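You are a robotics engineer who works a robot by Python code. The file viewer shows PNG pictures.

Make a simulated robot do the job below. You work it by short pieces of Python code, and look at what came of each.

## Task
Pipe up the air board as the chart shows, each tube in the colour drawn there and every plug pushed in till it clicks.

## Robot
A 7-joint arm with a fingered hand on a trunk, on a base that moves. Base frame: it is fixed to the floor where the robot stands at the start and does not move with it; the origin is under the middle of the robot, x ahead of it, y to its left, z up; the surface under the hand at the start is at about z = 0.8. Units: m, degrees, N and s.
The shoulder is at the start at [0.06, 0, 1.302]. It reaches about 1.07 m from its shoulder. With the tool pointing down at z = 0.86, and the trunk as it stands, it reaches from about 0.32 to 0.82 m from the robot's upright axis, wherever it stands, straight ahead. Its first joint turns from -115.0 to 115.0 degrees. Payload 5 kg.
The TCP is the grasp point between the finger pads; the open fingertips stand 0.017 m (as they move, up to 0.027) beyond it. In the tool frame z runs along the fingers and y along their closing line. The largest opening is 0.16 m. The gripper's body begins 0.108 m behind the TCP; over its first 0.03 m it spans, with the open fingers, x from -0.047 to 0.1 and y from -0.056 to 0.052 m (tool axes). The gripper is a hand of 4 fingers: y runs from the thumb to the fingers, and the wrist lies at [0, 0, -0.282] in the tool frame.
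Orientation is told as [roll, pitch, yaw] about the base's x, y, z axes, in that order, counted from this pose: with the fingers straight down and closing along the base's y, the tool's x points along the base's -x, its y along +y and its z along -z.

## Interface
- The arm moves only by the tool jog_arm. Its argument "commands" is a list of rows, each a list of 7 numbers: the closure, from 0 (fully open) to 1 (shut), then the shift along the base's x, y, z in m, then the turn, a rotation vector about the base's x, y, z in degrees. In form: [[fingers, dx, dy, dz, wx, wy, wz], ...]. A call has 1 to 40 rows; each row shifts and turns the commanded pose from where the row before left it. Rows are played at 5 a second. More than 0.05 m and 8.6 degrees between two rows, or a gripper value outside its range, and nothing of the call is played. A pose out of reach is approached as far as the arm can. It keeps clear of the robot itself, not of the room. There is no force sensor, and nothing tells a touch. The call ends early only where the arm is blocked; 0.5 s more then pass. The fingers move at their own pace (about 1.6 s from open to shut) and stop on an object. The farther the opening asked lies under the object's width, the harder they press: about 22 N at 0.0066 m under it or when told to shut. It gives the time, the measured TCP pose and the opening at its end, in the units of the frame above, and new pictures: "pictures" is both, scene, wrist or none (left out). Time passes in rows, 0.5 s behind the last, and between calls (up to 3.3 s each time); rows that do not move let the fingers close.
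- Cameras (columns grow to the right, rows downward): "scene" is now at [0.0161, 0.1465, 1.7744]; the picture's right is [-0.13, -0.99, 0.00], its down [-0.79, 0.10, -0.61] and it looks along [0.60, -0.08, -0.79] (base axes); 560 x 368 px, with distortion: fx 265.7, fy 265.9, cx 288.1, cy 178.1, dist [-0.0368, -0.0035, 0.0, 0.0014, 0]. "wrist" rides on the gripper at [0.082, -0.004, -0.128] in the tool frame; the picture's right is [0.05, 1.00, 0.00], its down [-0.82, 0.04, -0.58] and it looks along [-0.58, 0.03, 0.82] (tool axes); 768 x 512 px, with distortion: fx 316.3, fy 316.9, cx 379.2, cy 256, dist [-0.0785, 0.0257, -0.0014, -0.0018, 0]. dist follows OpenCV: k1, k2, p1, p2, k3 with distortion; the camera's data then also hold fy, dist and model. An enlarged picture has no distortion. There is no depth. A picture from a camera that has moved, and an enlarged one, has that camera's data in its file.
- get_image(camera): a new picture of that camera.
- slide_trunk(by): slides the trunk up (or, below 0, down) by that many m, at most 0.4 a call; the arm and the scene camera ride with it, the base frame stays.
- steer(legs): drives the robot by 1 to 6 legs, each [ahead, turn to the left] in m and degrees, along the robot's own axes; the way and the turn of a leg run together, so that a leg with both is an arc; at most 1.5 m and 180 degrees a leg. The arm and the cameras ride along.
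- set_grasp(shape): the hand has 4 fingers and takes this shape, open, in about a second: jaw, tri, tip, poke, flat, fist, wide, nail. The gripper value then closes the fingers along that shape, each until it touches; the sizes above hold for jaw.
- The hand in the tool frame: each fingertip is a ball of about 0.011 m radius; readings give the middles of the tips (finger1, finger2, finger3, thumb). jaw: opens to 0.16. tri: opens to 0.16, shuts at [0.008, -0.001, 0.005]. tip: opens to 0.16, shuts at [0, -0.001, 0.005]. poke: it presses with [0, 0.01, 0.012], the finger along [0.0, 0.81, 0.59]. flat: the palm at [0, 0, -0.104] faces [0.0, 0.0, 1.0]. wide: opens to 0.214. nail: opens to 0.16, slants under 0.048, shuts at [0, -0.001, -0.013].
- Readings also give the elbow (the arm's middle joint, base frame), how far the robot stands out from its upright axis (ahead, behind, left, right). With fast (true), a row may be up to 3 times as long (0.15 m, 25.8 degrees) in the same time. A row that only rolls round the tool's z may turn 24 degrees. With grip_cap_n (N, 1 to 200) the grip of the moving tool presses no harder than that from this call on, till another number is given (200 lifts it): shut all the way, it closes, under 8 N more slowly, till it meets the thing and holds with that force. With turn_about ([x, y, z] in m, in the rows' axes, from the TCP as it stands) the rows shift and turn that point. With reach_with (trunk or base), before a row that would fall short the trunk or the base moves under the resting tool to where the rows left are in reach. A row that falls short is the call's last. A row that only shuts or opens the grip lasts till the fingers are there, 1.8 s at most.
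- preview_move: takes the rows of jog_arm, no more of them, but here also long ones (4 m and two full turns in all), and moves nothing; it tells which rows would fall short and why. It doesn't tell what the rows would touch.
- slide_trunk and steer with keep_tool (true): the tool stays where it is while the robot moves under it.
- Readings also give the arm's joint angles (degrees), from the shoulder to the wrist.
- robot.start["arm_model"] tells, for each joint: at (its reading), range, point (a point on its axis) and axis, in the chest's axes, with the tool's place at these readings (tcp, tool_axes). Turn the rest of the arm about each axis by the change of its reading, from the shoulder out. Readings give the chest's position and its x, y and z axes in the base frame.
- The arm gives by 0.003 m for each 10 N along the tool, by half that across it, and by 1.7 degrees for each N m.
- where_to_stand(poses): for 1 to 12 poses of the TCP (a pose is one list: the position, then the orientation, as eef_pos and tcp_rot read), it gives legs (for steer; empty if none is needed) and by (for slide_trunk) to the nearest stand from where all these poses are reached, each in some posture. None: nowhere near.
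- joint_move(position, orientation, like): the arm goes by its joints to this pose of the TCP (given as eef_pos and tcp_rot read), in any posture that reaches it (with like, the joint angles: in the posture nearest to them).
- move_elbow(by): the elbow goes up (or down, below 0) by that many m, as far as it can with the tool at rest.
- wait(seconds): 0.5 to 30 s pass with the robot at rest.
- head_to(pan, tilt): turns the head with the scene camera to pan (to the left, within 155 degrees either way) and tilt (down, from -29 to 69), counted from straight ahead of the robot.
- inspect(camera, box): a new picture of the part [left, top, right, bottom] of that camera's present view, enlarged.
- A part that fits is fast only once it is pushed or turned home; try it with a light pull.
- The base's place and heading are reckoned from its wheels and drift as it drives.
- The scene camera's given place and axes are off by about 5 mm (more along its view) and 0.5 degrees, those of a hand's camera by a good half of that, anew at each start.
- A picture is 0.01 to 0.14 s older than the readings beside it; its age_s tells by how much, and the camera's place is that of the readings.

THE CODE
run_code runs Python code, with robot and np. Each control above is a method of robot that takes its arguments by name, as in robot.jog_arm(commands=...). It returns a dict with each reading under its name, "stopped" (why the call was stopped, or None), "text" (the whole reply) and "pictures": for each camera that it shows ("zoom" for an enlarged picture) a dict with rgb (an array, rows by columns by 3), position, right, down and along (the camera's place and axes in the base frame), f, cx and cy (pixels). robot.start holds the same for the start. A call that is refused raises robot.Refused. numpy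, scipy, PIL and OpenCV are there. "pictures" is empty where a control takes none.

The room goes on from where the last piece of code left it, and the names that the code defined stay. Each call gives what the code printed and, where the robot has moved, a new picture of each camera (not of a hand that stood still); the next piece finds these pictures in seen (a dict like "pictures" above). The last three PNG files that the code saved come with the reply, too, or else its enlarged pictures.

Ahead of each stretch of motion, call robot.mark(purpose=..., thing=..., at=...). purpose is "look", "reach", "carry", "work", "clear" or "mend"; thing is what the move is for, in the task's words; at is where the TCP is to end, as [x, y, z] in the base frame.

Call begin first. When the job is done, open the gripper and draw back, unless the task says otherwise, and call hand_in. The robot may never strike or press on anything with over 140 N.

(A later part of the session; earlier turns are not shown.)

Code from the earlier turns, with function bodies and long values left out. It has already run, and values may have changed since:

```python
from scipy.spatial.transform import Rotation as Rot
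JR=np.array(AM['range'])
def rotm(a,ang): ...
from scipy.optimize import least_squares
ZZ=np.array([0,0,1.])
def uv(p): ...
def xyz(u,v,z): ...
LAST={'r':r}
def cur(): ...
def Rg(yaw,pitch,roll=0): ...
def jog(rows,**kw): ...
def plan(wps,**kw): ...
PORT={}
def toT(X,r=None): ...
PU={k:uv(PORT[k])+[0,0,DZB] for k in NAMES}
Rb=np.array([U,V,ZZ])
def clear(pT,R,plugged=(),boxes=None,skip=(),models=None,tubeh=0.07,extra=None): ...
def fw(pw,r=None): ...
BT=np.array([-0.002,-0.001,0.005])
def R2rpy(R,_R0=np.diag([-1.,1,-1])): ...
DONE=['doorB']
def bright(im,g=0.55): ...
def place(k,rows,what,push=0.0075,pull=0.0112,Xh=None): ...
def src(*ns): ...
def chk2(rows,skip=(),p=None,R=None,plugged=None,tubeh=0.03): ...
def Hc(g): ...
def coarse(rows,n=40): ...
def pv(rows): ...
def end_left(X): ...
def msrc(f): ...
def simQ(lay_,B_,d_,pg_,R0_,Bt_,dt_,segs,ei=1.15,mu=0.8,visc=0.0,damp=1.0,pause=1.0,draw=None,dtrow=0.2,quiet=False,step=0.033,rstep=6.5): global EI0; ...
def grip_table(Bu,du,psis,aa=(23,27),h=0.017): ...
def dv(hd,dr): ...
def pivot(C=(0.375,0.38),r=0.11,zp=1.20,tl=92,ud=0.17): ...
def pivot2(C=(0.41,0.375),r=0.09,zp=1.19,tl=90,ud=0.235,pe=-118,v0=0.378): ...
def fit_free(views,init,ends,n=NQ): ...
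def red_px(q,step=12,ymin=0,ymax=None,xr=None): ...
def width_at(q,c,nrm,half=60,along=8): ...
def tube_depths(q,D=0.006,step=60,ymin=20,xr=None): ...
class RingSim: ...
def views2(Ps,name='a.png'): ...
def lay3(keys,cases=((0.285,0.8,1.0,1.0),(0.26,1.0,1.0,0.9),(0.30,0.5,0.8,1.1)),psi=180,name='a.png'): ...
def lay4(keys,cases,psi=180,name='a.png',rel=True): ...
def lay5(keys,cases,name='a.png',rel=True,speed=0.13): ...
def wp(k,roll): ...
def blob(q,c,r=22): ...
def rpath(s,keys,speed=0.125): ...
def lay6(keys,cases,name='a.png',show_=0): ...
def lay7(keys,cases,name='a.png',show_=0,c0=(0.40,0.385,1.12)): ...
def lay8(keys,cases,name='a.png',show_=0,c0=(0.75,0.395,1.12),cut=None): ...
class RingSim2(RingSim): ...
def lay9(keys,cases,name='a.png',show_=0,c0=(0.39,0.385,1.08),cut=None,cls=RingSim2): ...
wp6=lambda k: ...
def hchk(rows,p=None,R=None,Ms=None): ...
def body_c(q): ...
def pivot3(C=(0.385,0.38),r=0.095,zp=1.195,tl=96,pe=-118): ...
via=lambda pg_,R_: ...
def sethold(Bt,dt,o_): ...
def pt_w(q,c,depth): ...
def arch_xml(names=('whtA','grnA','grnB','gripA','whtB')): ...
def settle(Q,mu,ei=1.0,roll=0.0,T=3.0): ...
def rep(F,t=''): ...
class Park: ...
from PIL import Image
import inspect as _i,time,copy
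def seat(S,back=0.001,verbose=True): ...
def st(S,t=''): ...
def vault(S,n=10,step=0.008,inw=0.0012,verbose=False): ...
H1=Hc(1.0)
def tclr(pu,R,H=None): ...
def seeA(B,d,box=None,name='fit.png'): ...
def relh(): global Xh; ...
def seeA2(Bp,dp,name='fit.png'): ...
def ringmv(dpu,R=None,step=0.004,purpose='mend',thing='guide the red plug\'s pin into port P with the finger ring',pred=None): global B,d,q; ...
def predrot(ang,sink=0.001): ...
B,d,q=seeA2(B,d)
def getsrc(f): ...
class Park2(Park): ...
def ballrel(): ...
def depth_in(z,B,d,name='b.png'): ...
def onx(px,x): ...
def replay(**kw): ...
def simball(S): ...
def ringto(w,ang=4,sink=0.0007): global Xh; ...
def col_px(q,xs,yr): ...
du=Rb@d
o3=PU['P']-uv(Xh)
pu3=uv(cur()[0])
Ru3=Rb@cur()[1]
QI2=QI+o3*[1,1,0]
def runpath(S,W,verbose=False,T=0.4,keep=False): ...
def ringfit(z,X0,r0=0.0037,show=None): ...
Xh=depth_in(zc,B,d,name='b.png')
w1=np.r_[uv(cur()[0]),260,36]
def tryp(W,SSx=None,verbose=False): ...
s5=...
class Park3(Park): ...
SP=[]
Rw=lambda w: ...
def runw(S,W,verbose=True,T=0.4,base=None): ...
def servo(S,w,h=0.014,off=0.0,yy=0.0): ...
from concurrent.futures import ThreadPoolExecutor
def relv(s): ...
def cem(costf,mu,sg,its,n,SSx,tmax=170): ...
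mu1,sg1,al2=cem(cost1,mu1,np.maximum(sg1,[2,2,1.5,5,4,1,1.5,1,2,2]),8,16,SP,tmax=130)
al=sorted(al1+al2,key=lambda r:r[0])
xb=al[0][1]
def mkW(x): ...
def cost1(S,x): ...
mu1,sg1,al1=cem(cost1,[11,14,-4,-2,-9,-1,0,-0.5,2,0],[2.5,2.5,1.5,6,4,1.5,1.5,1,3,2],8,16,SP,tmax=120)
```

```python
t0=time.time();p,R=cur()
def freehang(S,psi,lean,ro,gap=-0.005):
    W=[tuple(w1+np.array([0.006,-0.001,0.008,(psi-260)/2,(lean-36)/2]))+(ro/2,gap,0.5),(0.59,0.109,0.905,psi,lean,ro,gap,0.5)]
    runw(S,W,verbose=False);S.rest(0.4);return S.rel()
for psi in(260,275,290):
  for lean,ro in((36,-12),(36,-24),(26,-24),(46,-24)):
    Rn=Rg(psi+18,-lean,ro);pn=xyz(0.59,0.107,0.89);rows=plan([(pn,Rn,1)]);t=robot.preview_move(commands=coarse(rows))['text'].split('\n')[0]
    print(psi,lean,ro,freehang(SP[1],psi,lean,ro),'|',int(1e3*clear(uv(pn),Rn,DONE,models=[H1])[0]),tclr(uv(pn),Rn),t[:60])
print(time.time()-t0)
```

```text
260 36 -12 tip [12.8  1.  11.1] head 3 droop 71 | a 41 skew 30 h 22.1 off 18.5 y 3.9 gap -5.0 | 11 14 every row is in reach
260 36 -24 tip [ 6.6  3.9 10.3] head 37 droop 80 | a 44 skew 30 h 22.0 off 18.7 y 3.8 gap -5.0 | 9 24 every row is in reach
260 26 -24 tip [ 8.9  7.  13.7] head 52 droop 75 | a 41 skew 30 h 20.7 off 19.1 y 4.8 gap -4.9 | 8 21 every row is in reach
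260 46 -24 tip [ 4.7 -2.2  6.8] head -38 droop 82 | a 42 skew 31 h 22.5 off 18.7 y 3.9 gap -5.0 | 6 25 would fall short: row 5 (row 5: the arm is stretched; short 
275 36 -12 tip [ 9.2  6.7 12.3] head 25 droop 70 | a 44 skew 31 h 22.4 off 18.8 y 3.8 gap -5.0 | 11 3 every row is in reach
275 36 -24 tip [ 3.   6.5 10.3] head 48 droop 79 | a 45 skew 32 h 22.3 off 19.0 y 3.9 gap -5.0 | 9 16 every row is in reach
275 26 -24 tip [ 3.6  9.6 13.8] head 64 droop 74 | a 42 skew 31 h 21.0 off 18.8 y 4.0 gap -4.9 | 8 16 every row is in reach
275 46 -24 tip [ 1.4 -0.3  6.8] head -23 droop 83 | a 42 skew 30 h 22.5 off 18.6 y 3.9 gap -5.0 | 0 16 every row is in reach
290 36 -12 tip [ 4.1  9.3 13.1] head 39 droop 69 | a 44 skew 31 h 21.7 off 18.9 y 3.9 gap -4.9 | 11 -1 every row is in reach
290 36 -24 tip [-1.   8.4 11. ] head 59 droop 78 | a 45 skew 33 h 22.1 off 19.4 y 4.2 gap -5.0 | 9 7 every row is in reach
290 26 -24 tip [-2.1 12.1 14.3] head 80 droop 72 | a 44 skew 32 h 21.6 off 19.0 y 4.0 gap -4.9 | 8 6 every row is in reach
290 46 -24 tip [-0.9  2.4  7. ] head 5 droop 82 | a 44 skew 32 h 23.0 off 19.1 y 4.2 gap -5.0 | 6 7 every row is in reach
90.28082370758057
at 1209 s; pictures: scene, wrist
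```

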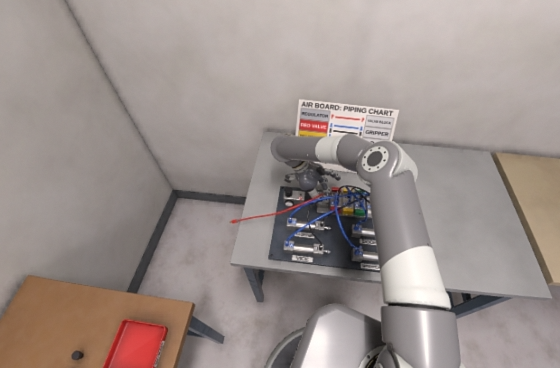

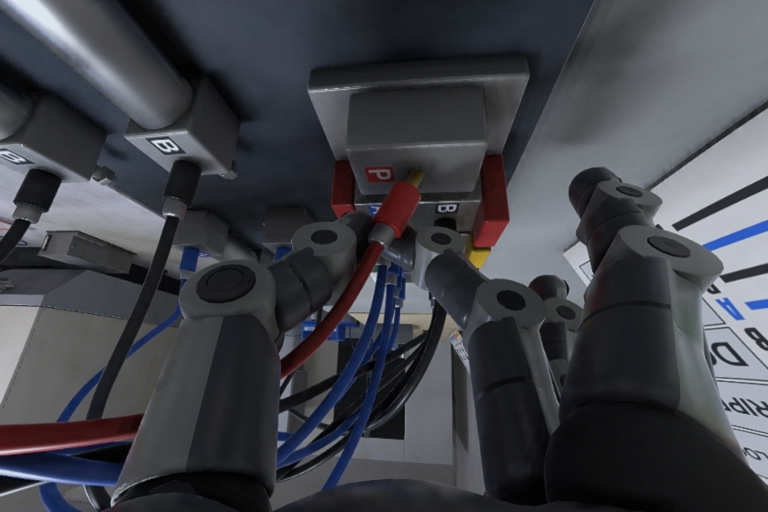

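```python
t0=time.time()
def pathR(dx=0,dy=0,psi=272,lean=42,ro=-25):
    e=np.array([0.588+dx,0.107+dy,0.895,psi,lean,ro]);s=np.r_[w1,0]
    return [tuple(s+(e-s)*f+np.array([-0.0005,0,0.0005,0,0,0])*(f<1))+(-0.005,0.45) for f in(1/3,2/3,1)]+[tuple(e+[0.001,0,-0.006,0,0,0])+(-0.005,0.4),tuple(e+[0.002,0,-0.012,0,0,0])+(-0.005,0.4)]
for S in SP: runw(S,pathR());S.release();S.rest(1);print(' rel',S.rel()[:50])
for dx,dy in((0.002,0),(-0.002,0),(0,0.002),(0,-0.002)):
    o=[]
    for S in SP: runw(S,pathR(dx,dy),verbose=False);o.append(relv(S)['e'].round(1).tolist())
    print(dx,dy,o)
for w in pathR(): print(np.round(w[:6],4),clear(np.array(w[:3]),Rb.T@Rw(w),DONE,models=[H1]),tclr(w[:3],Rb.T@Rw(w)))
print(time.time()-t0)
```

```text
tip [ 2.   0.5 -1.2] head -7 droop 68 | a 38 skew 30 h 21.1 off 18.3 y 3.9 gap -5.0
    tip [ 1.5  1.4 -0.9] head 3 droop 75 | a 42 skew 31 h 21.5 off 18.7 y 3.9 gap -4.9
    tip [ 0.3  0.2 -1.4] head 8 droop 84 | a 43 skew 31 h 21.7 off 18.8 y 4.0 gap -4.9
    tip [ 0.3 -0.1 -7.1] head 11 droop 85 | a 43 skew 30 h 21.4 off 18.6 y 3.8 gap -5.0
    tip [ 0.3  0.  -8.6] head 19 droop 86 | a 44 skew 29 h 16.9 off 18.6 y 3.8 gap -5.0
 rel tip [ 0.1 -0.3 -9.2] head -73 droop 86 | a 37 skew
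    tip [ 0.4  0.1 -2.3] head -8 droop 70 | a 38 skew 28 h 21.4 off 17.8 y 3.4 gap -5.0
    tip [ 0.2  0.3 -2.3] head -2 droop 77 | a 40 skew 30 h 22.0 off 18.3 y 3.7 gap -4.9
    tip [-0.  -0.3 -2.4] head 3 droop 84 | a 42 skew 31 h 22.5 off 18.7 y 3.9 gap -5.0
    tip [ 0.4 -0.1 -8.2] head 9 droop 85 | a 43 skew 30 h 22.4 off 18.6 y 3.8 gap -5.0
    tip [  0.4  -0.  -11.4] head 16 droop 87 | a 43 skew 28 h 19.5 off 18.7 y 3.9 gap -5.0
 rel tip [  0.2  -0.4 -12. ] head -64 droop 86 | a 38 s
    tip [ 0.5  0.2 -3.4] head -7 droop 70 | a 38 skew 28 h 22.5 off 17.8 y 3.3 gap -5.0
    tip [ 0.3  0.2 -3.4] head -3 droop 77 | a 40 skew 29 h 23.0 off 18.2 y 3.6 gap -5.0
    tip [-0.  -0.1 -3.5] head 6 droop 84 | a 43 skew 31 h 23.7 off 18.7 y 3.9 gap -4.9
    tip [ 0.3 -0.  -8.4] head 12 droop 85 | a 43 skew 30 h 22.7 off 18.6 y 3.8 gap -5.0
    tip [ 0.2  0.  -8.9] head 22 droop 86 | a 44 skew 29 h 17.2 off 18.5 y 3.5 gap -5.0
 rel tip [ 0.  -0.3 -9.3] head -83 droop 85 | a 36 skew
0.002 0 [[-102.0, 694.1, -6332.0], [-90.4, 677.5, -5950.9], [-88.4, 681.2, -5606.8]]
-0.002 0 [[-102.0, 694.1, -6332.0], [-90.4, 677.5, -5950.9], [-88.4, 681.2, -5606.8]]
0 0.002 [[-102.0, 694.1, -6332.0], [-90.4, 677.5, -5950.9], [-88.4, 681.2, -5606.8]]
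0 -0.002 [[-102.0, 694.1, -6332.0], [-90.4, 677.5, -5950.9], [-88.4, 681.2, -5606.8]]
[  0.579    0.1102   0.8923 264.      38.      -8.3333] (np.float64(0.015247878202783048), 'f2', 'Pblk') 6
[  0.5832   0.1086   0.8939 268.      40.     -16.6667] (np.float64(0.014994776254480301), 'f2', 'Pblk') 7
[  0.588   0.107   0.895 272.     42.    -25.   ] (np.float64(0.011041426731360502), 'f1', 'plate') 17
[  0.589   0.107   0.889 272.     42.    -25.   ] (np.float64(0.005041426731360496), 'f1', 'plate') 19
[  0.59    0.107   0.883 272.     42.    -25.   ] (np.float64(-0.000958573268639509), 'f1', 'plate') 20
22.03942036628723
at 1209 s; pictures: none, as the robot has not moved
```

```python
def unrelease(s):
    for nm in('h','th','fi'): b=s.m.body(nm).id;s.m.geom_contype[s.m.geom_bodyid==b]=1;s.m.body_contype[b]=1
for S in SP: unrelease(S)
t0=time.time()
def pathR(dx=0,dy=0,psi=270,lean=41,ro=-23):
    e=np.array([0.587+dx,0.1065+dy,0.895,psi,lean,ro]);s=np.r_[w1,0]
    return [tuple(s+(e-s)*f+np.array([-0.0005,0,0.0005,0,0,0])*(f<1))+(-0.005,0.45) for f in(1/3,2/3,1)]+[tuple(e+[0.0015,0,-0.005,0,0,0])+(-0.005,0.4),tuple(e+[0.003,0,-0.009,0,0,0])+(-0.005,0.4)]
for dx,dy in((0,0),(0.002,0),(-0.002,0),(0,0.002),(0,-0.002)):
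    o=[]
    for S in SP: runw(S,pathR(dx,dy),verbose=False);o.append(relv(S)['e'].round(1).tolist())
    print(dx,dy,o)
for w in pathR(): print(np.round(w[:6],4),clear(np.array(w[:3]),Rb.T@Rw(w),DONE,models=[H1]),tclr(w[:3],Rb.T@Rw(w)))
print(time.time()-t0)
```

```text
0 0 [[0.2, 0.0, -6.4], [0.4, 0.0, -7.4], [0.2, 0.0, -7.7]]
0.002 0 [[0.7, -0.3, -1.9], [0.3, 0.1, -10.2], [0.2, 0.1, -9.3]]
-0.002 0 [[0.3, -0.0, -5.7], [0.4, -0.0, -7.2], [0.3, 0.0, -6.9]]
0 0.002 [[0.3, -0.1, -8.2], [0.3, -0.2, -9.6], [0.3, -0.0, -9.7]]
0 -0.002 [[0.6, -0.5, -1.7], [0.4, 0.1, -6.8], [0.2, 0.2, -7.3]]
[  0.5786   0.11     0.8923 263.3333  37.6667  -7.6667] (np.float64(0.015391836134561953), 'f2', 'Pblk') 7
[  0.5826   0.1083   0.8939 266.6667  39.3333 -15.3333] (np.float64(0.015257854188010166), 'f2', 'Pblk') 6
[  0.587    0.1065   0.895  270.      41.     -23.    ] (np.float64(0.014093790728749453), 'f1', 'plate') 15
[  0.5885   0.1065   0.89   270.      41.     -23.    ] (np.float64(0.00911922270543362), 'f1', 'plate') 17
[  0.59     0.1065   0.886  270.      41.     -23.    ] (np.float64(0.005292702985568666), 'f1', 'plate') 18
40.8484525680542
at 1209 s; pictures: none, as the robot has not moved
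```

```python
def ringto(w,pred=None,ang=4,sink=0.0003,step=0.003):
    global Xh,B,d,q
    p,R0=cur();R=Rb.T@Rw(w);pn=xyz(*w[:3]);rows=plan([(pn,R,1)],step=step,rstep=2.5);chk2(rows)
    Bp,dp=pred if pred is not None else predrot(ang,sink)
    robot.mark(purpose='mend',thing='stand the red plug upright in port P with the fingertips',at=list(map(float,pn)));jog(rows,grip_cap_n=22)
    B,d,q=seeA2(Bp,dp);Xh=depth_in(q,B,d,name='fit.png');toolrel()
def toolrel():
    Bt=toT(B);dt=cur()[1].T@d;hh=(Bt-BT)@dt;off=Bt-hh*dt-BT;n=np.cross([0,1,0],dt);print('in hand: a %.0f skew %.0f h %.1f off %.1f y %.1f'%(np.degrees(np.arctan2(dt[0],dt[2])),np.degrees(np.arcsin(dt[1])),hh*1e3,off@n/np.linalg.norm(n)*1e3,off[1]*1e3))
e_=np.array([0.587,0.107,0.895,270,41,-23]);s0=np.r_[w1,0]
ringto(s0+(e_-s0)*0.5+[-0.001,0,0,0,0,0],ang=9)
```

```text
rigid 15 15 15 15 15 15 ('f2', 'Pblk')
t 1211.2 stop None uvz [0.579  0.1098 0.8935] rot [-14.6, -37.5, -68.0] open 0.0 q [-20.6, 85.4, 46.9, 54.1, 147.2, -119.1, -89.2] chest [-0.0769, 0.0004, 1.2846]
sc 85 B [0.5907 0.1211 0.872 ] head -19 droop 72 tip-P mm [ 2.6 -0.4 -1.2] ring [0.579  0.1098 0.8935]
ring score 691 [0.5928 0.1195 0.861 ] tip-hole raw [ 1.7  0.3 -1.2] in-plane [ 1.7 -0.6 -1.8] head -19 droop 71.9
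in hand: a 33 skew 29 h 20.5 off 18.4 y 5.8
at 1212 s; pictures: scene, wrist, fit.png
```

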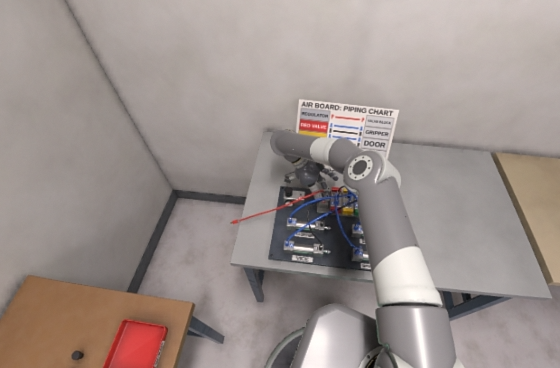

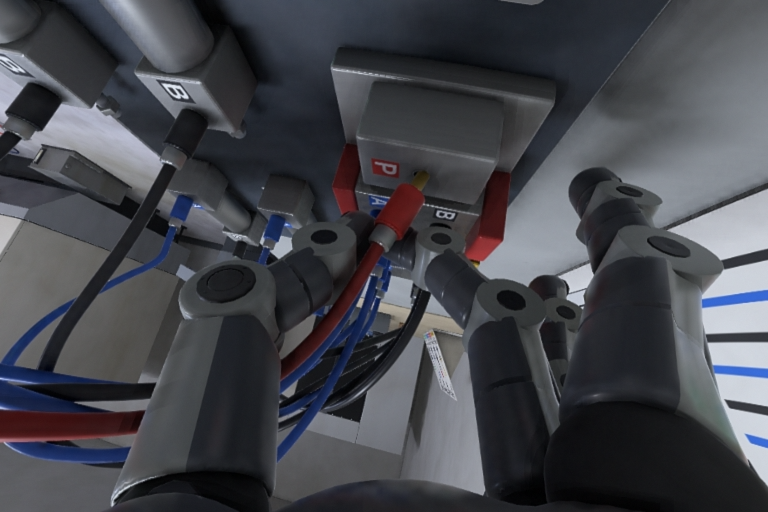

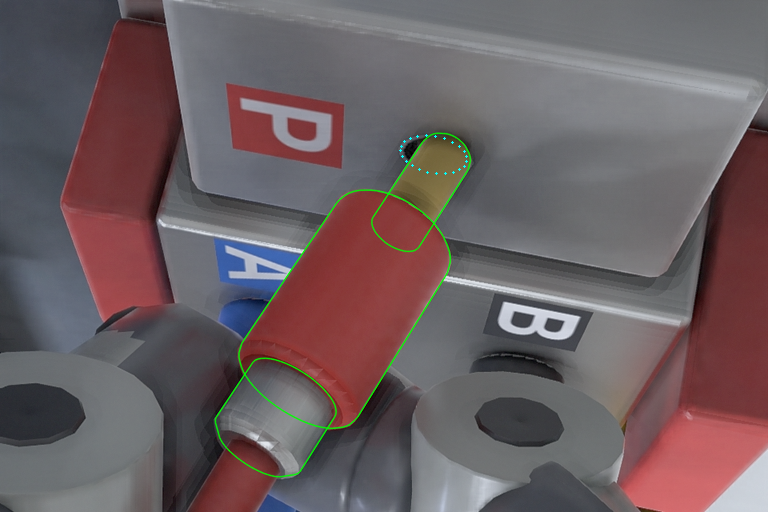

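```python
print(robot.start['arm_model']['joints'][5]['range'] if 'joints' in robot.start['arm_model'] else JR)
def about_tip(ang,back=0.0,dz=0.0,yaw=0):
    p,R=cur();tip=B+0.0129*d;ax=np.cross(d,-ZZ);ax/=np.linalg.norm(ax);M=rotm(ZZ,np.radians(yaw))@rotm(ax,np.radians(ang));hd=d*[1,1,0];hd/=np.linalg.norm(hd)
    return tip+M@(p-tip)-back*hd+dz*ZZ,M@R
for ang,yaw in((13,0),(13,6),(16,6),(16,12)):
    pn,Rn=about_tip(ang,0.003,0,yaw);rows=plan([(pn,Rn,1)],step=0.003,rstep=2.5);print(ang,yaw,uv(pn),np.round(R2rpy(Rn),1));pv(rows);print(clear(uv(pn),Rn,DONE,models=[H1]),tclr(uv(pn),Rn))
print(np.round(R2rpy(Rb.T@Rw(e_)),1))
```

```text
[[-112.  112.]
 [ -18.  155.]
 [-147.  147.]
 [   2.  147.]
 [-164.  164.]
 [-164.  164.]
 [-172.  172.]]
13 0 [0.5836 0.1082 0.8952] [-28.7 -31.5 -60. ]
7 every row is in reach
(np.float64(0.014381985909877259), 'f2', 'Pblk') 15
13 6 [0.5849 0.1074 0.8952] [-28.7 -31.5 -54. ]
7 every row is in reach
(np.float64(0.014381985909877259), 'f2', 'Pblk') 13
16 6 [0.5867 0.107  0.8953] [-31.6 -30.  -52.5]
8 every row is in reach
(np.float64(0.011293428718236973), 'f1', 'plate') 18
16 12 [0.5882 0.1065 0.8953] [-31.6 -30.  -46.5]
9 every row is in reach
(np.float64(0.011293428718236973), 'f1', 'plate') 15
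[-29.4 -37.2 -53.2]
at 1215 s; pictures: scene, wrist
```

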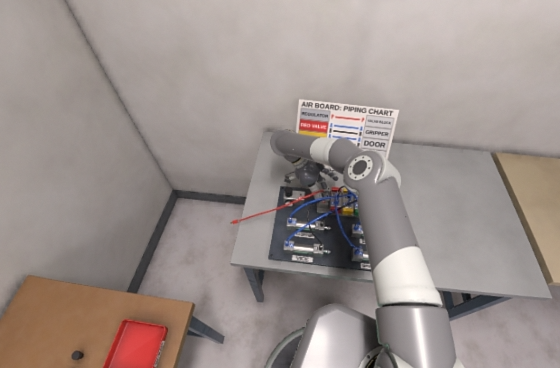

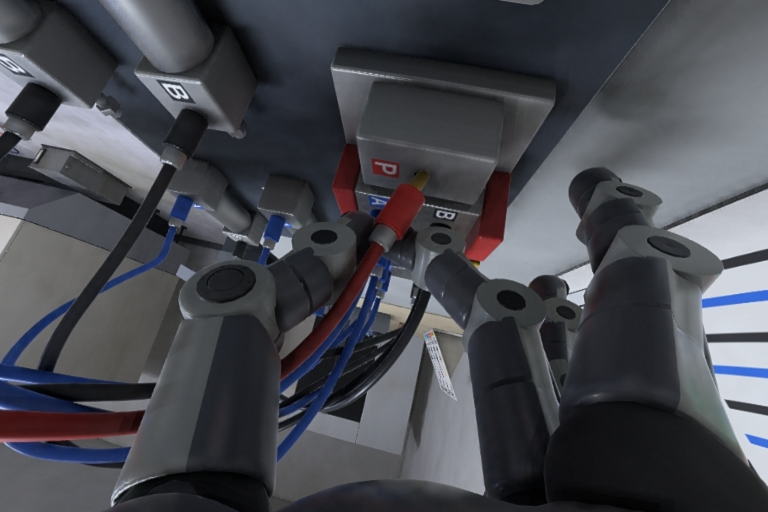

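```python
def ringpose(pn,R,pred,step=0.003,purpose='mend'):
    global Xh,B,d,q
    rows=plan([(pn,R,1)],step=step,rstep=2.5);chk2(rows)
    robot.mark(purpose=purpose,thing='stand the red plug upright in port P with the fingertips',at=list(map(float,pn)));jog(rows,grip_cap_n=22)
    B,d,q=seeA2(*pred);Xh=depth_in(q,B,d,name='fit.png');toolrel()
pn,Rn=about_tip(14,0.003,-0.001,5);ringpose(pn,Rn,predrot(10,0.0005))
```

```text
rigid 15 15 15 14 14 13 13 ('f1', 'plate')
t 1217.1 stop None uvz [0.586  0.1069 0.8942] rot [-29.6, -31.2, -54.9] open 0.0 q [-24.6, 92.1, 49.4, 36.0, 156.0, -132.2, -102.8] chest [-0.0769, 0.0002, 1.2846]
sc 94 B [0.5928 0.1213 0.8721] head -3 droop 85 tip-P mm [ 2.1  1.  -1.7] ring [0.586  0.1069 0.8942]
ring score 417 [0.5943 0.1208 0.861 ] tip-hole raw [-0.3  0.5 -1.8] in-plane [-0.3  0.  -2.1] head -3 droop 84.5
in hand: a 34 skew 30 h 20.5 off 18.9 y 6.2
at 1218 s; pictures: scene, wrist, fit.png
```

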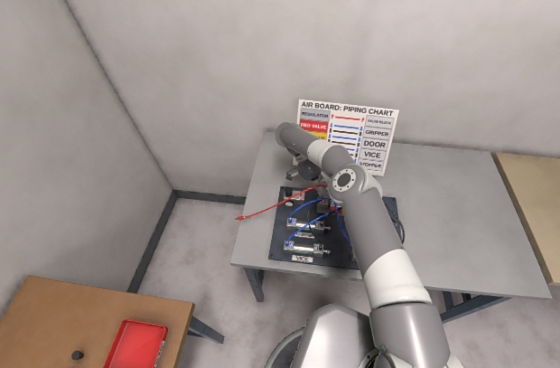

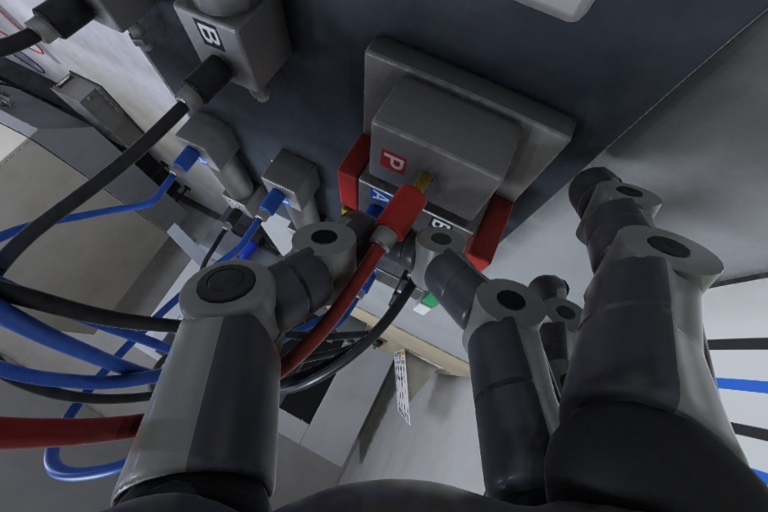

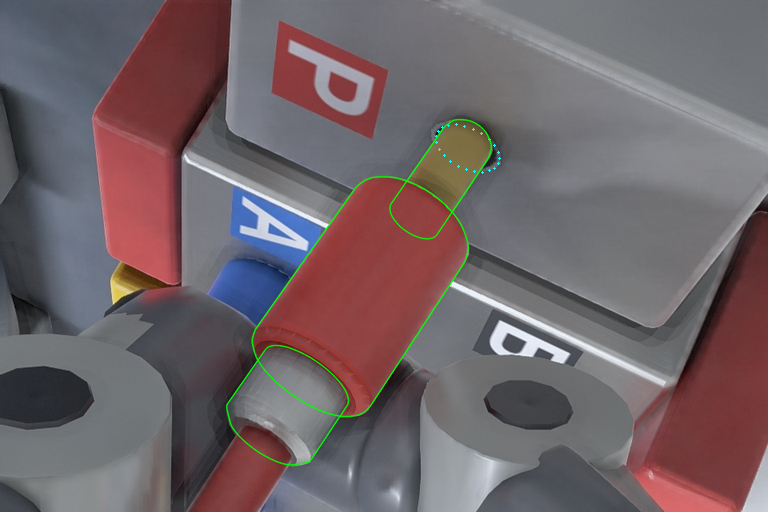

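```python
p,R=cur();dp=Rb.T@np.array([0.0008,0,-0.007]);ringpose(p+dp,R,(B+dp*0.8,d),step=0.002,purpose='work')
```

```text
rigid 12 10 8 6 6 ('f1', 'plate')
t 1219.4 stop None uvz [0.589  0.1083 0.8864] rot [-29.6, -31.2, -54.9] open 0.0 q [-25.5, 93.4, 49.4, 33.6, 155.4, -132.1, -103.8] chest [-0.0769, 0.0004, 1.2846]
sc 64 B [0.5945 0.1216 0.8693] head 11 droop 85 tip-P mm [ 3.6  1.6 -4.5] ring [0.589  0.1083 0.8864]
ring score 645 [0.5956 0.1229 0.861 ] tip-hole raw [-0.1 -1.  -4.5] in-plane [ 0.  -0.  -3.8] head 11 droop 85.2
in hand: a 36 skew 30 h 15.7 off 17.6 y 5.6
at 1220 s; pictures: scene, wrist, fit.png
```

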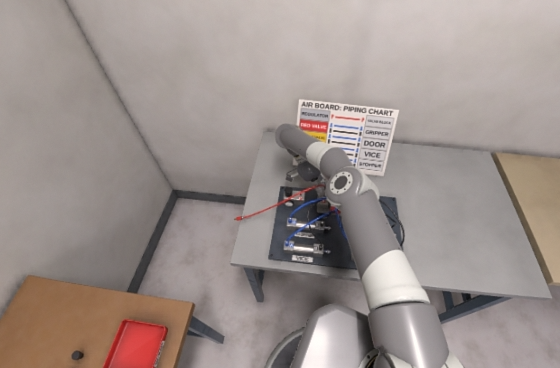

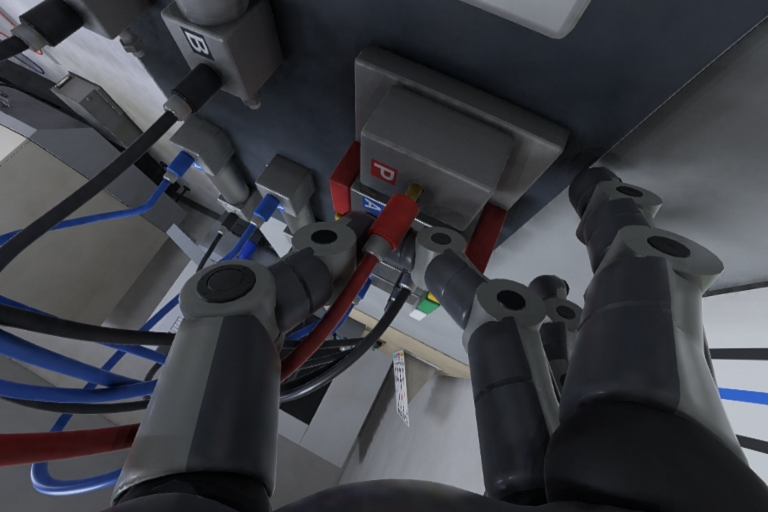

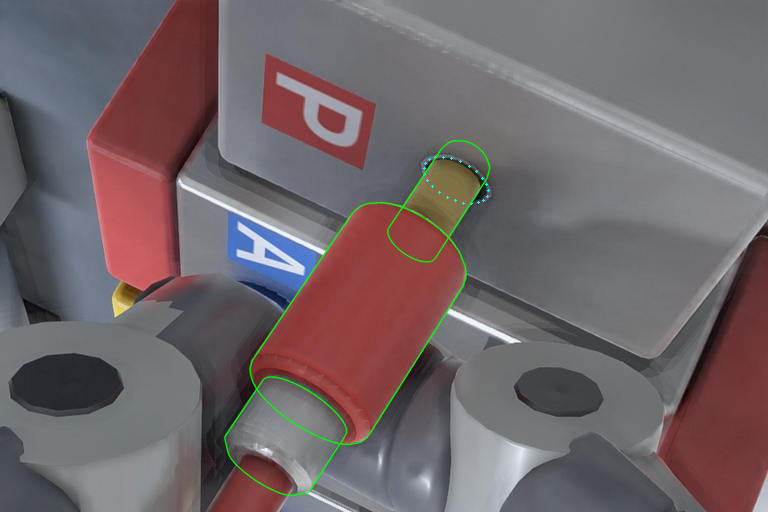

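```python
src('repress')
s6=s5.replace("fr=0.0,fd=0.0):","fr=0.0,fd=0.0,stop=0.004):").replace("    Q=fabrik","""    w+='<geom type="box" pos="%f %f %f" size="0.004 0.004 0.002" contype="1" conaffinity="0"/>'%(c[0],c[1],c[2]-stop-0.002)
    Q=fabrik""")
ns={};exec(s6,globals(),ns);Park3.__init__=ns['__init__']
p,R=cur();pu4=uv(p);Ru4=Rb@R;o4=PU['P']-uv(Xh);print(o4)
def w_of(R):
    f=least_squares(lambda x:Rot.from_matrix(Rg(x[0]+18,-x[1],x[2])@R.T).as_rotvec(),[270,36,-20]);return f.x
w4=np.r_[pu4,w_of(R)];print(w4)
VAR=(dict(ch=0.0002,rh=0.0031,fr=0.002,fd=0.002,mup=0.5,mur=0.75),dict(ch=0.0002,rh=0.0032,fr=0.001,fd=0.001,mup=0.4,mur=0.9),dict(ch=0.0002,rh=0.0033,fr=0.0017,fd=0.002,mup=0.35,mur=1.0))
SQ=[]
for kw in VAR:
    S=Park3(QI2,pu3+o3,Ru3,mu=0.35,ei=1.15,du=du,stop=0.0042,**kw);S.mvg(w1[:3]+o3,Rw(w1),-0.005,0.4);S.d0=copy.copy(S.d)
    runw(S,pathR()[:4]+[tuple(w4+np.r_[o4-o3,0,0,0]+[0.001,0.001,0,0,0,0])+(-0.005,0.4)],verbose=False);S.rest(0.3);print(S.rel());S.d0=copy.copy(S.d);SQ.append(S)
    S.release();S.rest(1.5);print('   released',S.rel()[:45]);unrelease(S)
```

```text
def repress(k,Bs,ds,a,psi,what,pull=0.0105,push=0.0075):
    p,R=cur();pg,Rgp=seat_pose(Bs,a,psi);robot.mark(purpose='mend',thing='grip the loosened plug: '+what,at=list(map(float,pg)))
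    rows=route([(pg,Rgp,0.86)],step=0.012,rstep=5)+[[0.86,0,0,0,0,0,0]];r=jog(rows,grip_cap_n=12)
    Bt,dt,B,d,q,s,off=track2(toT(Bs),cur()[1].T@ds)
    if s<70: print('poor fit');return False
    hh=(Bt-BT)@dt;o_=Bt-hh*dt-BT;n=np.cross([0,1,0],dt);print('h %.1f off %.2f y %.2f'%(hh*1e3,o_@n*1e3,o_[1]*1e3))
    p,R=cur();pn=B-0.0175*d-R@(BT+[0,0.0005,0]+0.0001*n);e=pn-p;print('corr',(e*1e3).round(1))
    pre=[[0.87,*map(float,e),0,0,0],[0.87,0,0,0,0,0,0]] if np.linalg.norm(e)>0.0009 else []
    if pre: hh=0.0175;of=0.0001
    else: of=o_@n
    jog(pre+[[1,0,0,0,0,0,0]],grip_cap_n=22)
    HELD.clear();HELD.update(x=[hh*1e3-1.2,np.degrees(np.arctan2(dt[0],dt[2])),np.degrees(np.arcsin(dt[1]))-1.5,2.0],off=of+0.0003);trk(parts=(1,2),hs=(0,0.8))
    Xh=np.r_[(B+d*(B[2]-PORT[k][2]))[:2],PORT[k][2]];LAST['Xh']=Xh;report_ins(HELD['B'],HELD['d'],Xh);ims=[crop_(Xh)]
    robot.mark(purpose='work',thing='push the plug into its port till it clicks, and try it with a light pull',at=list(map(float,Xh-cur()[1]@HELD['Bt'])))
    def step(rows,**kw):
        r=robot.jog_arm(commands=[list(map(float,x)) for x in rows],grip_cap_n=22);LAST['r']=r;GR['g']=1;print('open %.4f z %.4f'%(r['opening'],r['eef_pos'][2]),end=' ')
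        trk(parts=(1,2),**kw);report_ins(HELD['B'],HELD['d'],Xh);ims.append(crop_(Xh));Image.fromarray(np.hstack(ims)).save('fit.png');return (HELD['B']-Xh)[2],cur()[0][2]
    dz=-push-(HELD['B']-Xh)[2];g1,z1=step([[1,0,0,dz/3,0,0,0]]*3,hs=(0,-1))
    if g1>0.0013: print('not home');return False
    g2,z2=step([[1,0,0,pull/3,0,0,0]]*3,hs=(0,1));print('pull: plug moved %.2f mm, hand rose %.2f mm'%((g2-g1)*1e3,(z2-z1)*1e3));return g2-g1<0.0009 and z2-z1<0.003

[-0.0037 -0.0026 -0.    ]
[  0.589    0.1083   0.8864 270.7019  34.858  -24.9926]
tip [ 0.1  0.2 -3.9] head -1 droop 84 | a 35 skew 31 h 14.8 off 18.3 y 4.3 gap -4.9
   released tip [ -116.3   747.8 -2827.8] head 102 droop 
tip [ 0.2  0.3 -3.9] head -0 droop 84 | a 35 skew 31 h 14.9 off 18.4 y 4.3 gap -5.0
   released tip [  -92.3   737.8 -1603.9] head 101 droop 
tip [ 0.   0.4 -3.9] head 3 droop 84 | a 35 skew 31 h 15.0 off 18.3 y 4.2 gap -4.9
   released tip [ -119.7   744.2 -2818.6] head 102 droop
at 1220 s; pictures: none, as the robot has not moved
```

```python
B0u=PU['P']+[0,0,0.0129-0.004]
def kin(psi,lean,ro,h,off,y,Bu=None,du_=-ZZ):
    Bu=B0u if Bu is None else Bu;Ru=Rw((0,0,0,psi,lean,ro));n=np.cross(Ru[:,1],du_);n/=np.linalg.norm(n);yy=np.cross(du_,n)
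    return tuple(Bu-h*1e-3*du_-off*1e-3*n-y*1e-3*yy-Ru@BT)+(psi,lean,ro)
def runk(S,W,verbose=True):
    S.d=copy.copy(S.d0);o=[]
    for w in W:
        S.mvg(np.array(w[:3]),Rw(w),w[6],w[7],cap=w[8] if len(w)>8 else 10);o.append(relv(S))
        if verbose: print('   ',S.rel())
    return o
print(np.round(kin(270.7,34.9,-25,15.7,17.6,6.5),4),w4+np.r_[o4,0,0,0])
t0=time.time()
def seq(psi=268,lean=30,ro=-6,y1=2.0,of=(17,11.5,6,2),hh=(16,16,15.5,15)):
    return [kin((270.7+psi)/2,(35+lean)/2,(-25+ro)/2,15.5,17.6,(5+y1)/2)+(-0.005,0.5),kin(psi,lean,ro,hh[0],of[0],y1)+(-0.005,0.5),kin(psi,lean,ro,hh[1],of[1],y1/2)+(0.0064,0.3),kin(psi,lean,ro,hh[2],of[2],0)+(0.0125,0.3),kin(psi,lean,ro,hh[3],of[3],0)+(0.017,0.3),kin(psi,lean,ro,hh[3],of[3],0)+(0.017,0.5),kin(psi,lean,ro,hh[3],of[3],0)+(0,0.4,15)]
for S in SQ: runk(S,seq());print()
print(time.time()-t0)
```

```text
[  0.5877   0.1071   0.8878 270.7     34.9    -25.    ] [  0.5853   0.1057   0.8864 270.7019  34.858  -24.9926]
    tip [ 0.2  0.1 -2.6] head 0 droop 86 | a 33 skew 20 h 14.3 off 17.7 y 1.8 gap -4.9
    tip [ 0.2  0.1 -2.9] head -25 droop 83 | a 27 skew 12 h 14.2 off 18.4 y -0.6 gap -4.9
    tip [ 1.1  0.6 -1.5] head -35 droop 76 | a 22 skew 18 h 11.5 off 15.8 y -2.6 gap 6.4
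    tip [1.5 1.8 0. ] head -43 droop 74 | a 19 skew 18 h 9.4 off 12.3 y -2.8 gap 12.6
    tip [10.1  5.9  4.2] head -3 droop 64 | a 30 skew 32 h 9.1 off 8.5 y 0.3 gap 17.0
    tip [10.   6.   4.3] head -3 droop 64 | a 30 skew 32 h 9.0 off 8.4 y 0.3 gap 17.0
    tip [12.9 16.1  1.2] head 14 droop 68 | a 37 skew 27 h 14.6 off 15.8 y 2.1 gap 0.1

    tip [ 0.5  0.2 -2.6] head 4 droop 85 | a 33 skew 20 h 14.4 off 17.6 y 1.7 gap -4.9
    tip [ 0.4  0.1 -2.5] head -26 droop 82 | a 27 skew 13 h 13.6 off 18.6 y -0.7 gap -4.9
    tip [ 0.3  0.2 -1.5] head -41 droop 75 | a 21 skew 17 h 11.1 off 16.0 y -3.0 gap 6.4
    tip [1.2 1.  0. ] head -48 droop 72 | a 17 skew 18 h 9.0 off 12.5 y -3.1 gap 12.6
    tip [10.   5.9  4.7] head -3 droop 64 | a 30 skew 32 h 8.6 off 8.5 y 0.4 gap 17.0
    tip [10.   6.   4.8] head -3 droop 64 | a 30 skew 32 h 8.5 off 8.5 y 0.4 gap 17.0
    tip [13.1 16.1  2.2] head 14 droop 67 | a 37 skew 28 h 13.8 off 16.0 y 2.3 gap 0.1

    tip [ 0.4  0.2 -2.7] head 2 droop 86 | a 33 skew 20 h 14.5 off 17.7 y 1.8 gap -4.9
    tip [ 0.5  0.1 -2.5] head -25 droop 82 | a 27 skew 13 h 13.6 off 18.5 y -0.6 gap -4.9
    tip [ 1.4  1.7 -0.5] head -28 droop 75 | a 23 skew 19 h 10.7 off 16.2 y -2.6 gap 6.4
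    tip [10.8  5.7  4.6] head 1 droop 64 | a 32 skew 32 h 9.8 off 11.7 y 0.8 gap 12.5
    tip [10.3  6.3  6. ] head -2 droop 63 | a 30 skew 33 h 7.6 off 8.8 y 0.7 gap 17.0
    tip [10.3  6.3  6.1] head -2 droop 63 | a 30 skew 33 h 7.5 off 8.7 y 0.7 gap 17.0
    tip [ 8.9 15.3  5.4] head 19 droop 74 | a 36 skew 21 h 8.7 off 15.7 y 2.5 gap 0.2

10.647158145904541
at 1220 s; pictures: none, as the robot has not moved
```

```python
p,R=cur()
for t in LAST['r']['fingertips']: print(uv(p+R@np.array(t)))
for dpsi,dl,dr in((0,0,0),(-6,0,0),(0,-4,0),(-6,0,-3),(-10,0,-3),(0,0,3)):
    Rn=Rg(w4[3]+dpsi+18,-(w4[4]+dl),w4[5]+dr);print(dpsi,dl,dr,uv(p+Rn@np.array(LAST['r']['fingertips'][0])),clear(pu4+[0.002,0,-0.004],Rn,DONE,models=[H1]))
zc=fw(robot.inspect(camera='wrist',box=[335,170,463,255])['pictures']['zoom']);X=depth_in(zc,B,d,name='b.png')
# which way is up in the picture: seated neighbours
Image.fromarray(bright(zc['rgb'],0.6)).save('a.png')
```

```text
[0.6659 0.1317 0.8281]
[0.5917 0.1044 0.879 ]
[0.6816 0.0825 0.8588]
[0.579  0.106  0.8879]
0 0 0 [0.6659 0.1317 0.8281] (np.float64(0.0010157329278260296), 'f1', 'plate')
-6 0 0 [0.668  0.1236 0.8281] (np.float64(0.0014000818356959422), 'f2', 'Pblk')
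0 -4 0 [0.6666 0.1331 0.8296] (np.float64(0.001194137688230833), 'f2', 'Pblk')
-6 0 -3 [0.6648 0.1239 0.8242] (np.float64(-0.0031401204419389097), 'f1', 'plate')
-10 0 -3 [0.6657 0.1185 0.8242] (np.float64(-0.0029802634586908244), 'f1', 'plate')
0 0 3 [0.6689 0.1318 0.8323] (np.float64(0.0020175464164030477), 'f2', 'Pblk')
ring score 1343 [0.5956 0.1233 0.861 ] tip-hole raw [-0.  -0.9 -4.6] in-plane [ 0.1 -0.  -4. ] head 25 droop 84.6
at 1222 s; pictures: b.png, a.png
```

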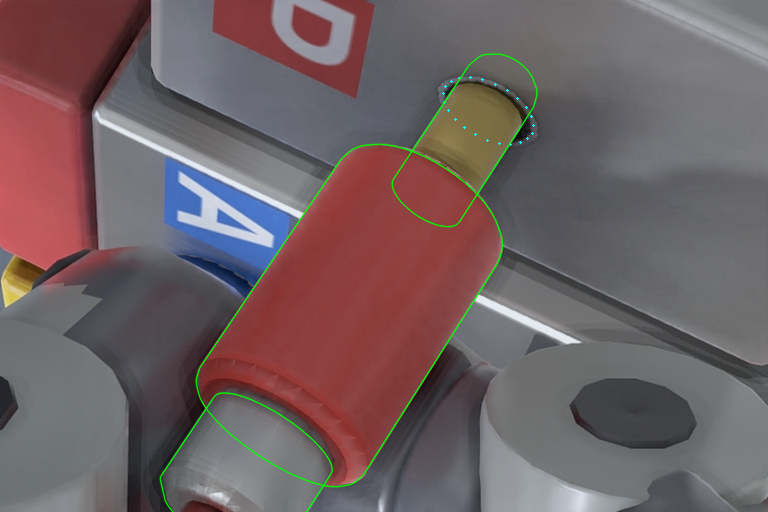

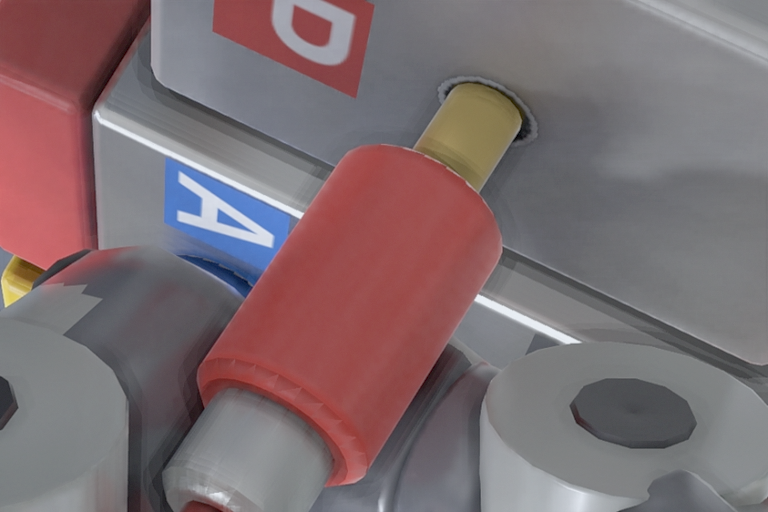

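```python
p,R=cur();dp=Rb.T@np.array([0.0025,0.0008,-0.0015]);ringpose(p+dp,R,predrot(3,0.001),step=0.0015,purpose='work')
```

```text
rigid 5 4 4 4 ('f1', 'plate')
t 1223.5 stop None uvz [0.5898 0.1069 0.8855] rot [-29.6, -31.2, -54.9] open 0.0 q [-26.3, 94.0, 49.5, 31.6, 155.4, -132.5, -104.6] chest [-0.0769, 0.0002, 1.2846]
sc 65 B [0.5935 0.1196 0.8695] head -15 droop 88 tip-P mm [ 2.1 -0.8 -4.4] ring [0.5898 0.1069 0.8855]
ring score 1312 [0.5942 0.121  0.861 ] tip-hole raw [-0.1 -1.5 -4.4] in-plane [ 0.1  0.  -3.5] head -13 droop 87.7
in hand: a 34 skew 27 h 13.8 off 17.3 y 5.0
at 1224 s; pictures: scene, wrist, fit.png
```

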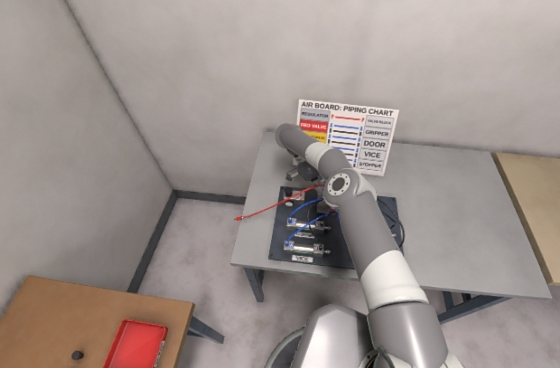

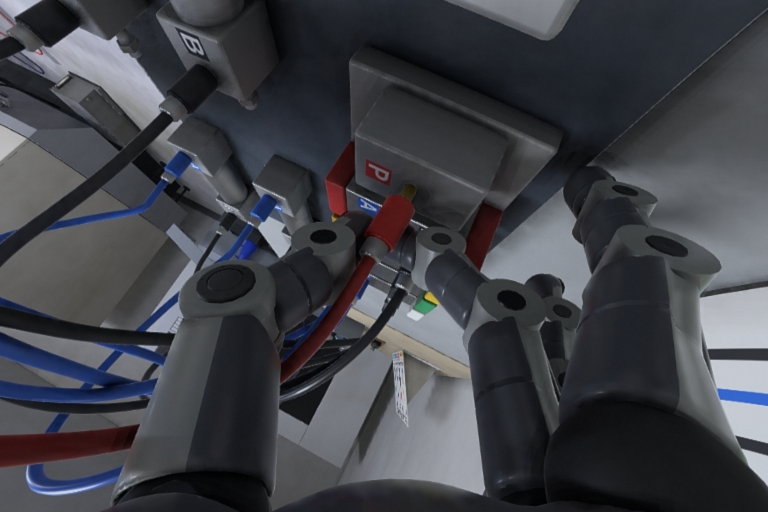

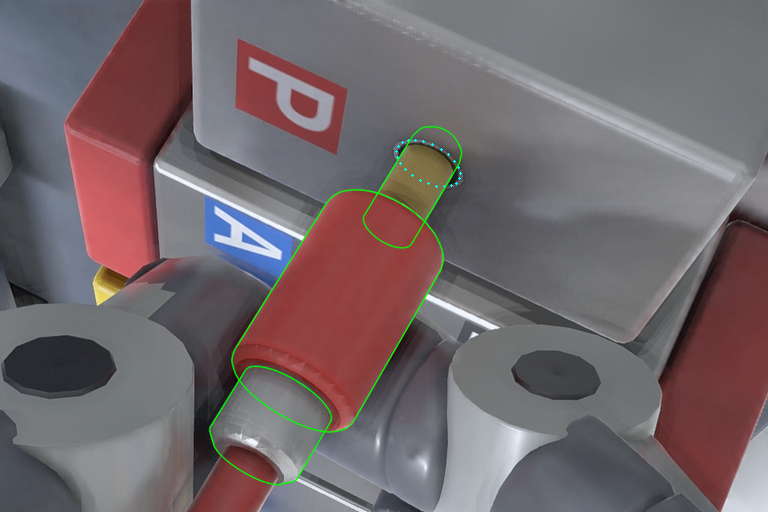

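```python
print(LAST['r']['fingertips']);p,R=cur();pu5=uv(p);o5=PU['P']-uv(Xh);w5=np.r_[pu5+o5,w_of(R)];print(w5,np.round(kin(*w5[3:],13.8,17.3,5.0),4))
VAR=(dict(ch=0.0002,rh=0.0031,fr=0.002,fd=0.002,mup=0.5,mur=0.75),dict(ch=0.0002,rh=0.0032,fr=0.001,fd=0.001,mup=0.4,mur=0.9),dict(ch=0.0002,rh=0.0033,fr=0.0017,fd=0.002,mup=0.35,mur=1.1))
SQ=[]
for kw in VAR:
    S=Park3(QI2,pu3+o3,Ru3,mu=0.35,ei=1.15,du=du,stop=0.0041,**kw);S.mvg(w1[:3]+o3,Rw(w1),-0.005,0.4);S.d0=copy.copy(S.d)
    runw(S,pathR()[:4]+[tuple(w5-np.r_[o3,0,0,0]+[0,0.0005,0,0,0,0])+(-0.005,0.4)],verbose=False);S.rest(0.3);print(S.rel());S.d0=copy.copy(S.d);SQ.append(S)
def seq(x,full=True):
    psi,lean,ro,hh,of,yy,gap,m1,m2,cap=x;e=np.array(kin(psi,lean,ro,hh,of,yy));s=w5.copy();W=[]
    for f,g in((0.3,0.0064),(0.6,0.0064+(gap*1e-3-0.0064)*0.55),(1,gap*1e-3)):
        w=s+(e-s)*f;fo=f+(m1 if f<1 else 0);w[3:]=s[3:]+(e[3:]-s[3:])*np.clip(f+(m2 if f<1 else 0),0,1);w[1]=s[1]+(e[1]-s[1])*fo;W.append(tuple(w)+(g,0.25))
    W.append(tuple(e)+(gap*1e-3,0.15))
    if full: W+=[tuple(e)+(0,0.35,cap),kin(psi,lean,-4,hh-0.5,of,yy)+(0,0.5,cap),kin(psi,lean,-4,hh-1,of,0)+(0,0.3,20)]
    return W
for S in SQ: runk(S,seq([270,28,-18,11,3,0,17,0,0,3]));print()
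```

```text
[[0.0299, 0.0925, 0.0058], [-0.0003, 0.0064, 0.0066], [-0.0298, 0.0932, 0.0048], [-0.0002, -0.0102, 0.0047]]
[  0.5875   0.1061   0.8855 270.7019  34.858  -24.9926] [  0.5892   0.1074   0.8859 270.7019  34.858  -24.9926]
tip [ 0.1  0.2 -3.9] head 7 droop 85 | a 36 skew 30 h 13.9 off 18.1 y 3.9 gap -4.9
tip [ 0.1  0.3 -3.9] head 10 droop 85 | a 36 skew 30 h 14.0 off 18.1 y 3.8 gap -4.9
tip [-0.   0.4 -3.9] head 14 droop 85 | a 36 skew 30 h 14.0 off 18.1 y 3.8 gap -5.0
    tip [ 1.6  1.8 -0.5] head 19 droop 80 | a 37 skew 32 h 10.6 off 14.7 y 1.9 gap 6.3
    tip [4.8 5.2 1.7] head 19 droop 76 | a 36 skew 34 h 8.5 off 13.1 y 1.8 gap 12.2
    tip [6.7 5.6 3.1] head 8 droop 74 | a 31 skew 34 h 5.4 off 8.0 y 1.4 gap 17.0
    tip [6.5 5.4 3.2] head 8 droop 74 | a 31 skew 34 h 5.3 off 7.8 y 1.3 gap 17.0
    tip [1.5 6.4 5. ] head 34 droop 87 | a 30 skew 21 h 2.3 off 8.9 y 0.6 gap 11.2
    tip [4.8 6.4 5.3] head 6 droop 74 | a 30 skew 20 h 2.2 off 9.0 y 0.6 gap 10.9
    tip [ 8.1 14.   7.6] head 16 droop 71 | a 34 skew 23 h 1.9 off 15.9 y 3.1 gap 0.2

    tip [ 0.2  0.3 -1.6] head -2 droop 82 | a 33 skew 31 h 10.6 off 14.4 y 1.6 gap 6.3
    tip [ 1.1  1.3 -0.1] head -16 droop 81 | a 28 skew 30 h 7.9 off 11.6 y 0.8 gap 12.2
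    tip [6.5 5.7 2.8] head 8 droop 74 | a 31 skew 34 h 5.7 off 8.2 y 1.2 gap 17.0
    tip [6.5 5.7 2.8] head 8 droop 74 | a 31 skew 34 h 5.6 off 8.0 y 1.2 gap 17.0
    tip [1.8 6.6 4.5] head 32 droop 85 | a 31 skew 22 h 3.0 off 8.9 y 0.5 gap 11.6
    tip [5.3 6.5 4.8] head 7 droop 73 | a 30 skew 22 h 2.9 off 9.0 y 0.5 gap 11.4
    tip [2.6 7.8 4.9] head 10 droop 81 | a 30 skew 13 h 1.6 off 10.4 y 0.4 gap 7.7

    tip [ 1.2  1.3 -1. ] head 14 droop 81 | a 36 skew 32 h 10.8 off 14.5 y 1.8 gap 6.3
    tip [3.2 3.9 1.1] head 14 droop 78 | a 34 skew 32 h 8.2 off 12.3 y 1.2 gap 12.2
    tip [6.5 5.6 2.9] head 8 droop 74 | a 31 skew 34 h 5.6 off 8.1 y 1.2 gap 17.0
    tip [6.5 5.5 3. ] head 8 droop 74 | a 31 skew 34 h 5.4 off 7.9 y 1.2 gap 17.0
    tip [2.6 6.2 4.4] head 24 droop 83 | a 31 skew 24 h 3.3 off 8.4 y 0.7 gap 12.7
    tip [6.  6.1 4.8] head 7 droop 70 | a 31 skew 24 h 3.2 off 8.5 y 0.6 gap 12.5
    tip [4.7 6.3 4.2] head 6 droop 74 | a 30 skew 19 h 2.8 off 8.9 y 0.5 gap 10.8
at 1224 s; pictures: none, as the robot has not moved
```

```python
def scan(nm,v,dep=0):
    if isinstance(v,np.ndarray) and v.shape==(3,) and v.dtype.kind=='f':
        for k in PORT:
            for tag,X in(('base',PORT[k]),('uv',PU[k])):
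                e=v-X
                if np.hypot(*e[:2])<0.006 and 0.0015<e[2]<0.013: print(nm,k,tag,(e*1e3).round(1))
    elif isinstance(v,(list,tuple)) and dep<2 and len(v)<30:
        for i,x in enumerate(v): scan(nm+'[%d]'%i,x,dep+1)
    elif isinstance(v,dict) and dep<2 and len(v)<40:
        for i,x in v.items(): scan(nm+'[%s]'%i,x,dep+1)
for nm,v in list(globals().items()):
    if not nm.startswith('_'): scan(nm,v)
import glob;print(sorted(glob.glob('*'))[:60])
for g in(0.87,0.92): print(g,(Hc(g)['thumb'][[0,3,7,11]]*1e3).round(0).tolist(),(Hc(g)['f2'][[0,3,7,11]]*1e3).round(0).tolist())
import dis;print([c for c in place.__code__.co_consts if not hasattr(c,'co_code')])
```

```text
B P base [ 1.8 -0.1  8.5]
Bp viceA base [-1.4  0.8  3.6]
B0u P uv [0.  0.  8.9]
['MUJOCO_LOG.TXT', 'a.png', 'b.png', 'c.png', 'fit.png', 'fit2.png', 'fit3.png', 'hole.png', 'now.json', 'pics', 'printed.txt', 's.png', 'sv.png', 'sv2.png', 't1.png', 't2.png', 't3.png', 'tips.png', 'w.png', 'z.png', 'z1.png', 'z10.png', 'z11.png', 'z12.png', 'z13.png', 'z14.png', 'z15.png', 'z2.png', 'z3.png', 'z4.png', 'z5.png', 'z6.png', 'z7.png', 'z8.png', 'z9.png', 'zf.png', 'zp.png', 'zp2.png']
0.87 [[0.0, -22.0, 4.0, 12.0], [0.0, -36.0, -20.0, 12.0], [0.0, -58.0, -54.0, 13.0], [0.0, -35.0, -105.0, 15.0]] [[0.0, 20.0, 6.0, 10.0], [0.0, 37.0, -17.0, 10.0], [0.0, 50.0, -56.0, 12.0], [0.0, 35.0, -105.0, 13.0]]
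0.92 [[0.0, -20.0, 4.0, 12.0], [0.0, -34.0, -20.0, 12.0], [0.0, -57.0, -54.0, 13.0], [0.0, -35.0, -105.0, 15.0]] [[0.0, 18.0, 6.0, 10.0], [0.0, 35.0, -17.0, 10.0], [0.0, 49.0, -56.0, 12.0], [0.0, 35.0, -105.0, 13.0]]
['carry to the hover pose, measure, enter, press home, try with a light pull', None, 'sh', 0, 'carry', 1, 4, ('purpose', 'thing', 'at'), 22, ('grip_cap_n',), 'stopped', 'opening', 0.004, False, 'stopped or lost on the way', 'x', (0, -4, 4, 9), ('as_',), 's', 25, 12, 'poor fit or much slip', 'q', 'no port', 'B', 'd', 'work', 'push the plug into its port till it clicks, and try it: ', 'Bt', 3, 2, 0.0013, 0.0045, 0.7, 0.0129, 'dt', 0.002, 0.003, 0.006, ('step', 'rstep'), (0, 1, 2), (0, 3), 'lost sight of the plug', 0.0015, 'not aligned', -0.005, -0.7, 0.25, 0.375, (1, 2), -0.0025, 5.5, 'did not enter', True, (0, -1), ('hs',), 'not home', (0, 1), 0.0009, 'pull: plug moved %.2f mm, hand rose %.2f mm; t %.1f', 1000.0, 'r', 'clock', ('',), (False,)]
at 1224 s; pictures: none, as the robot has not moved
```

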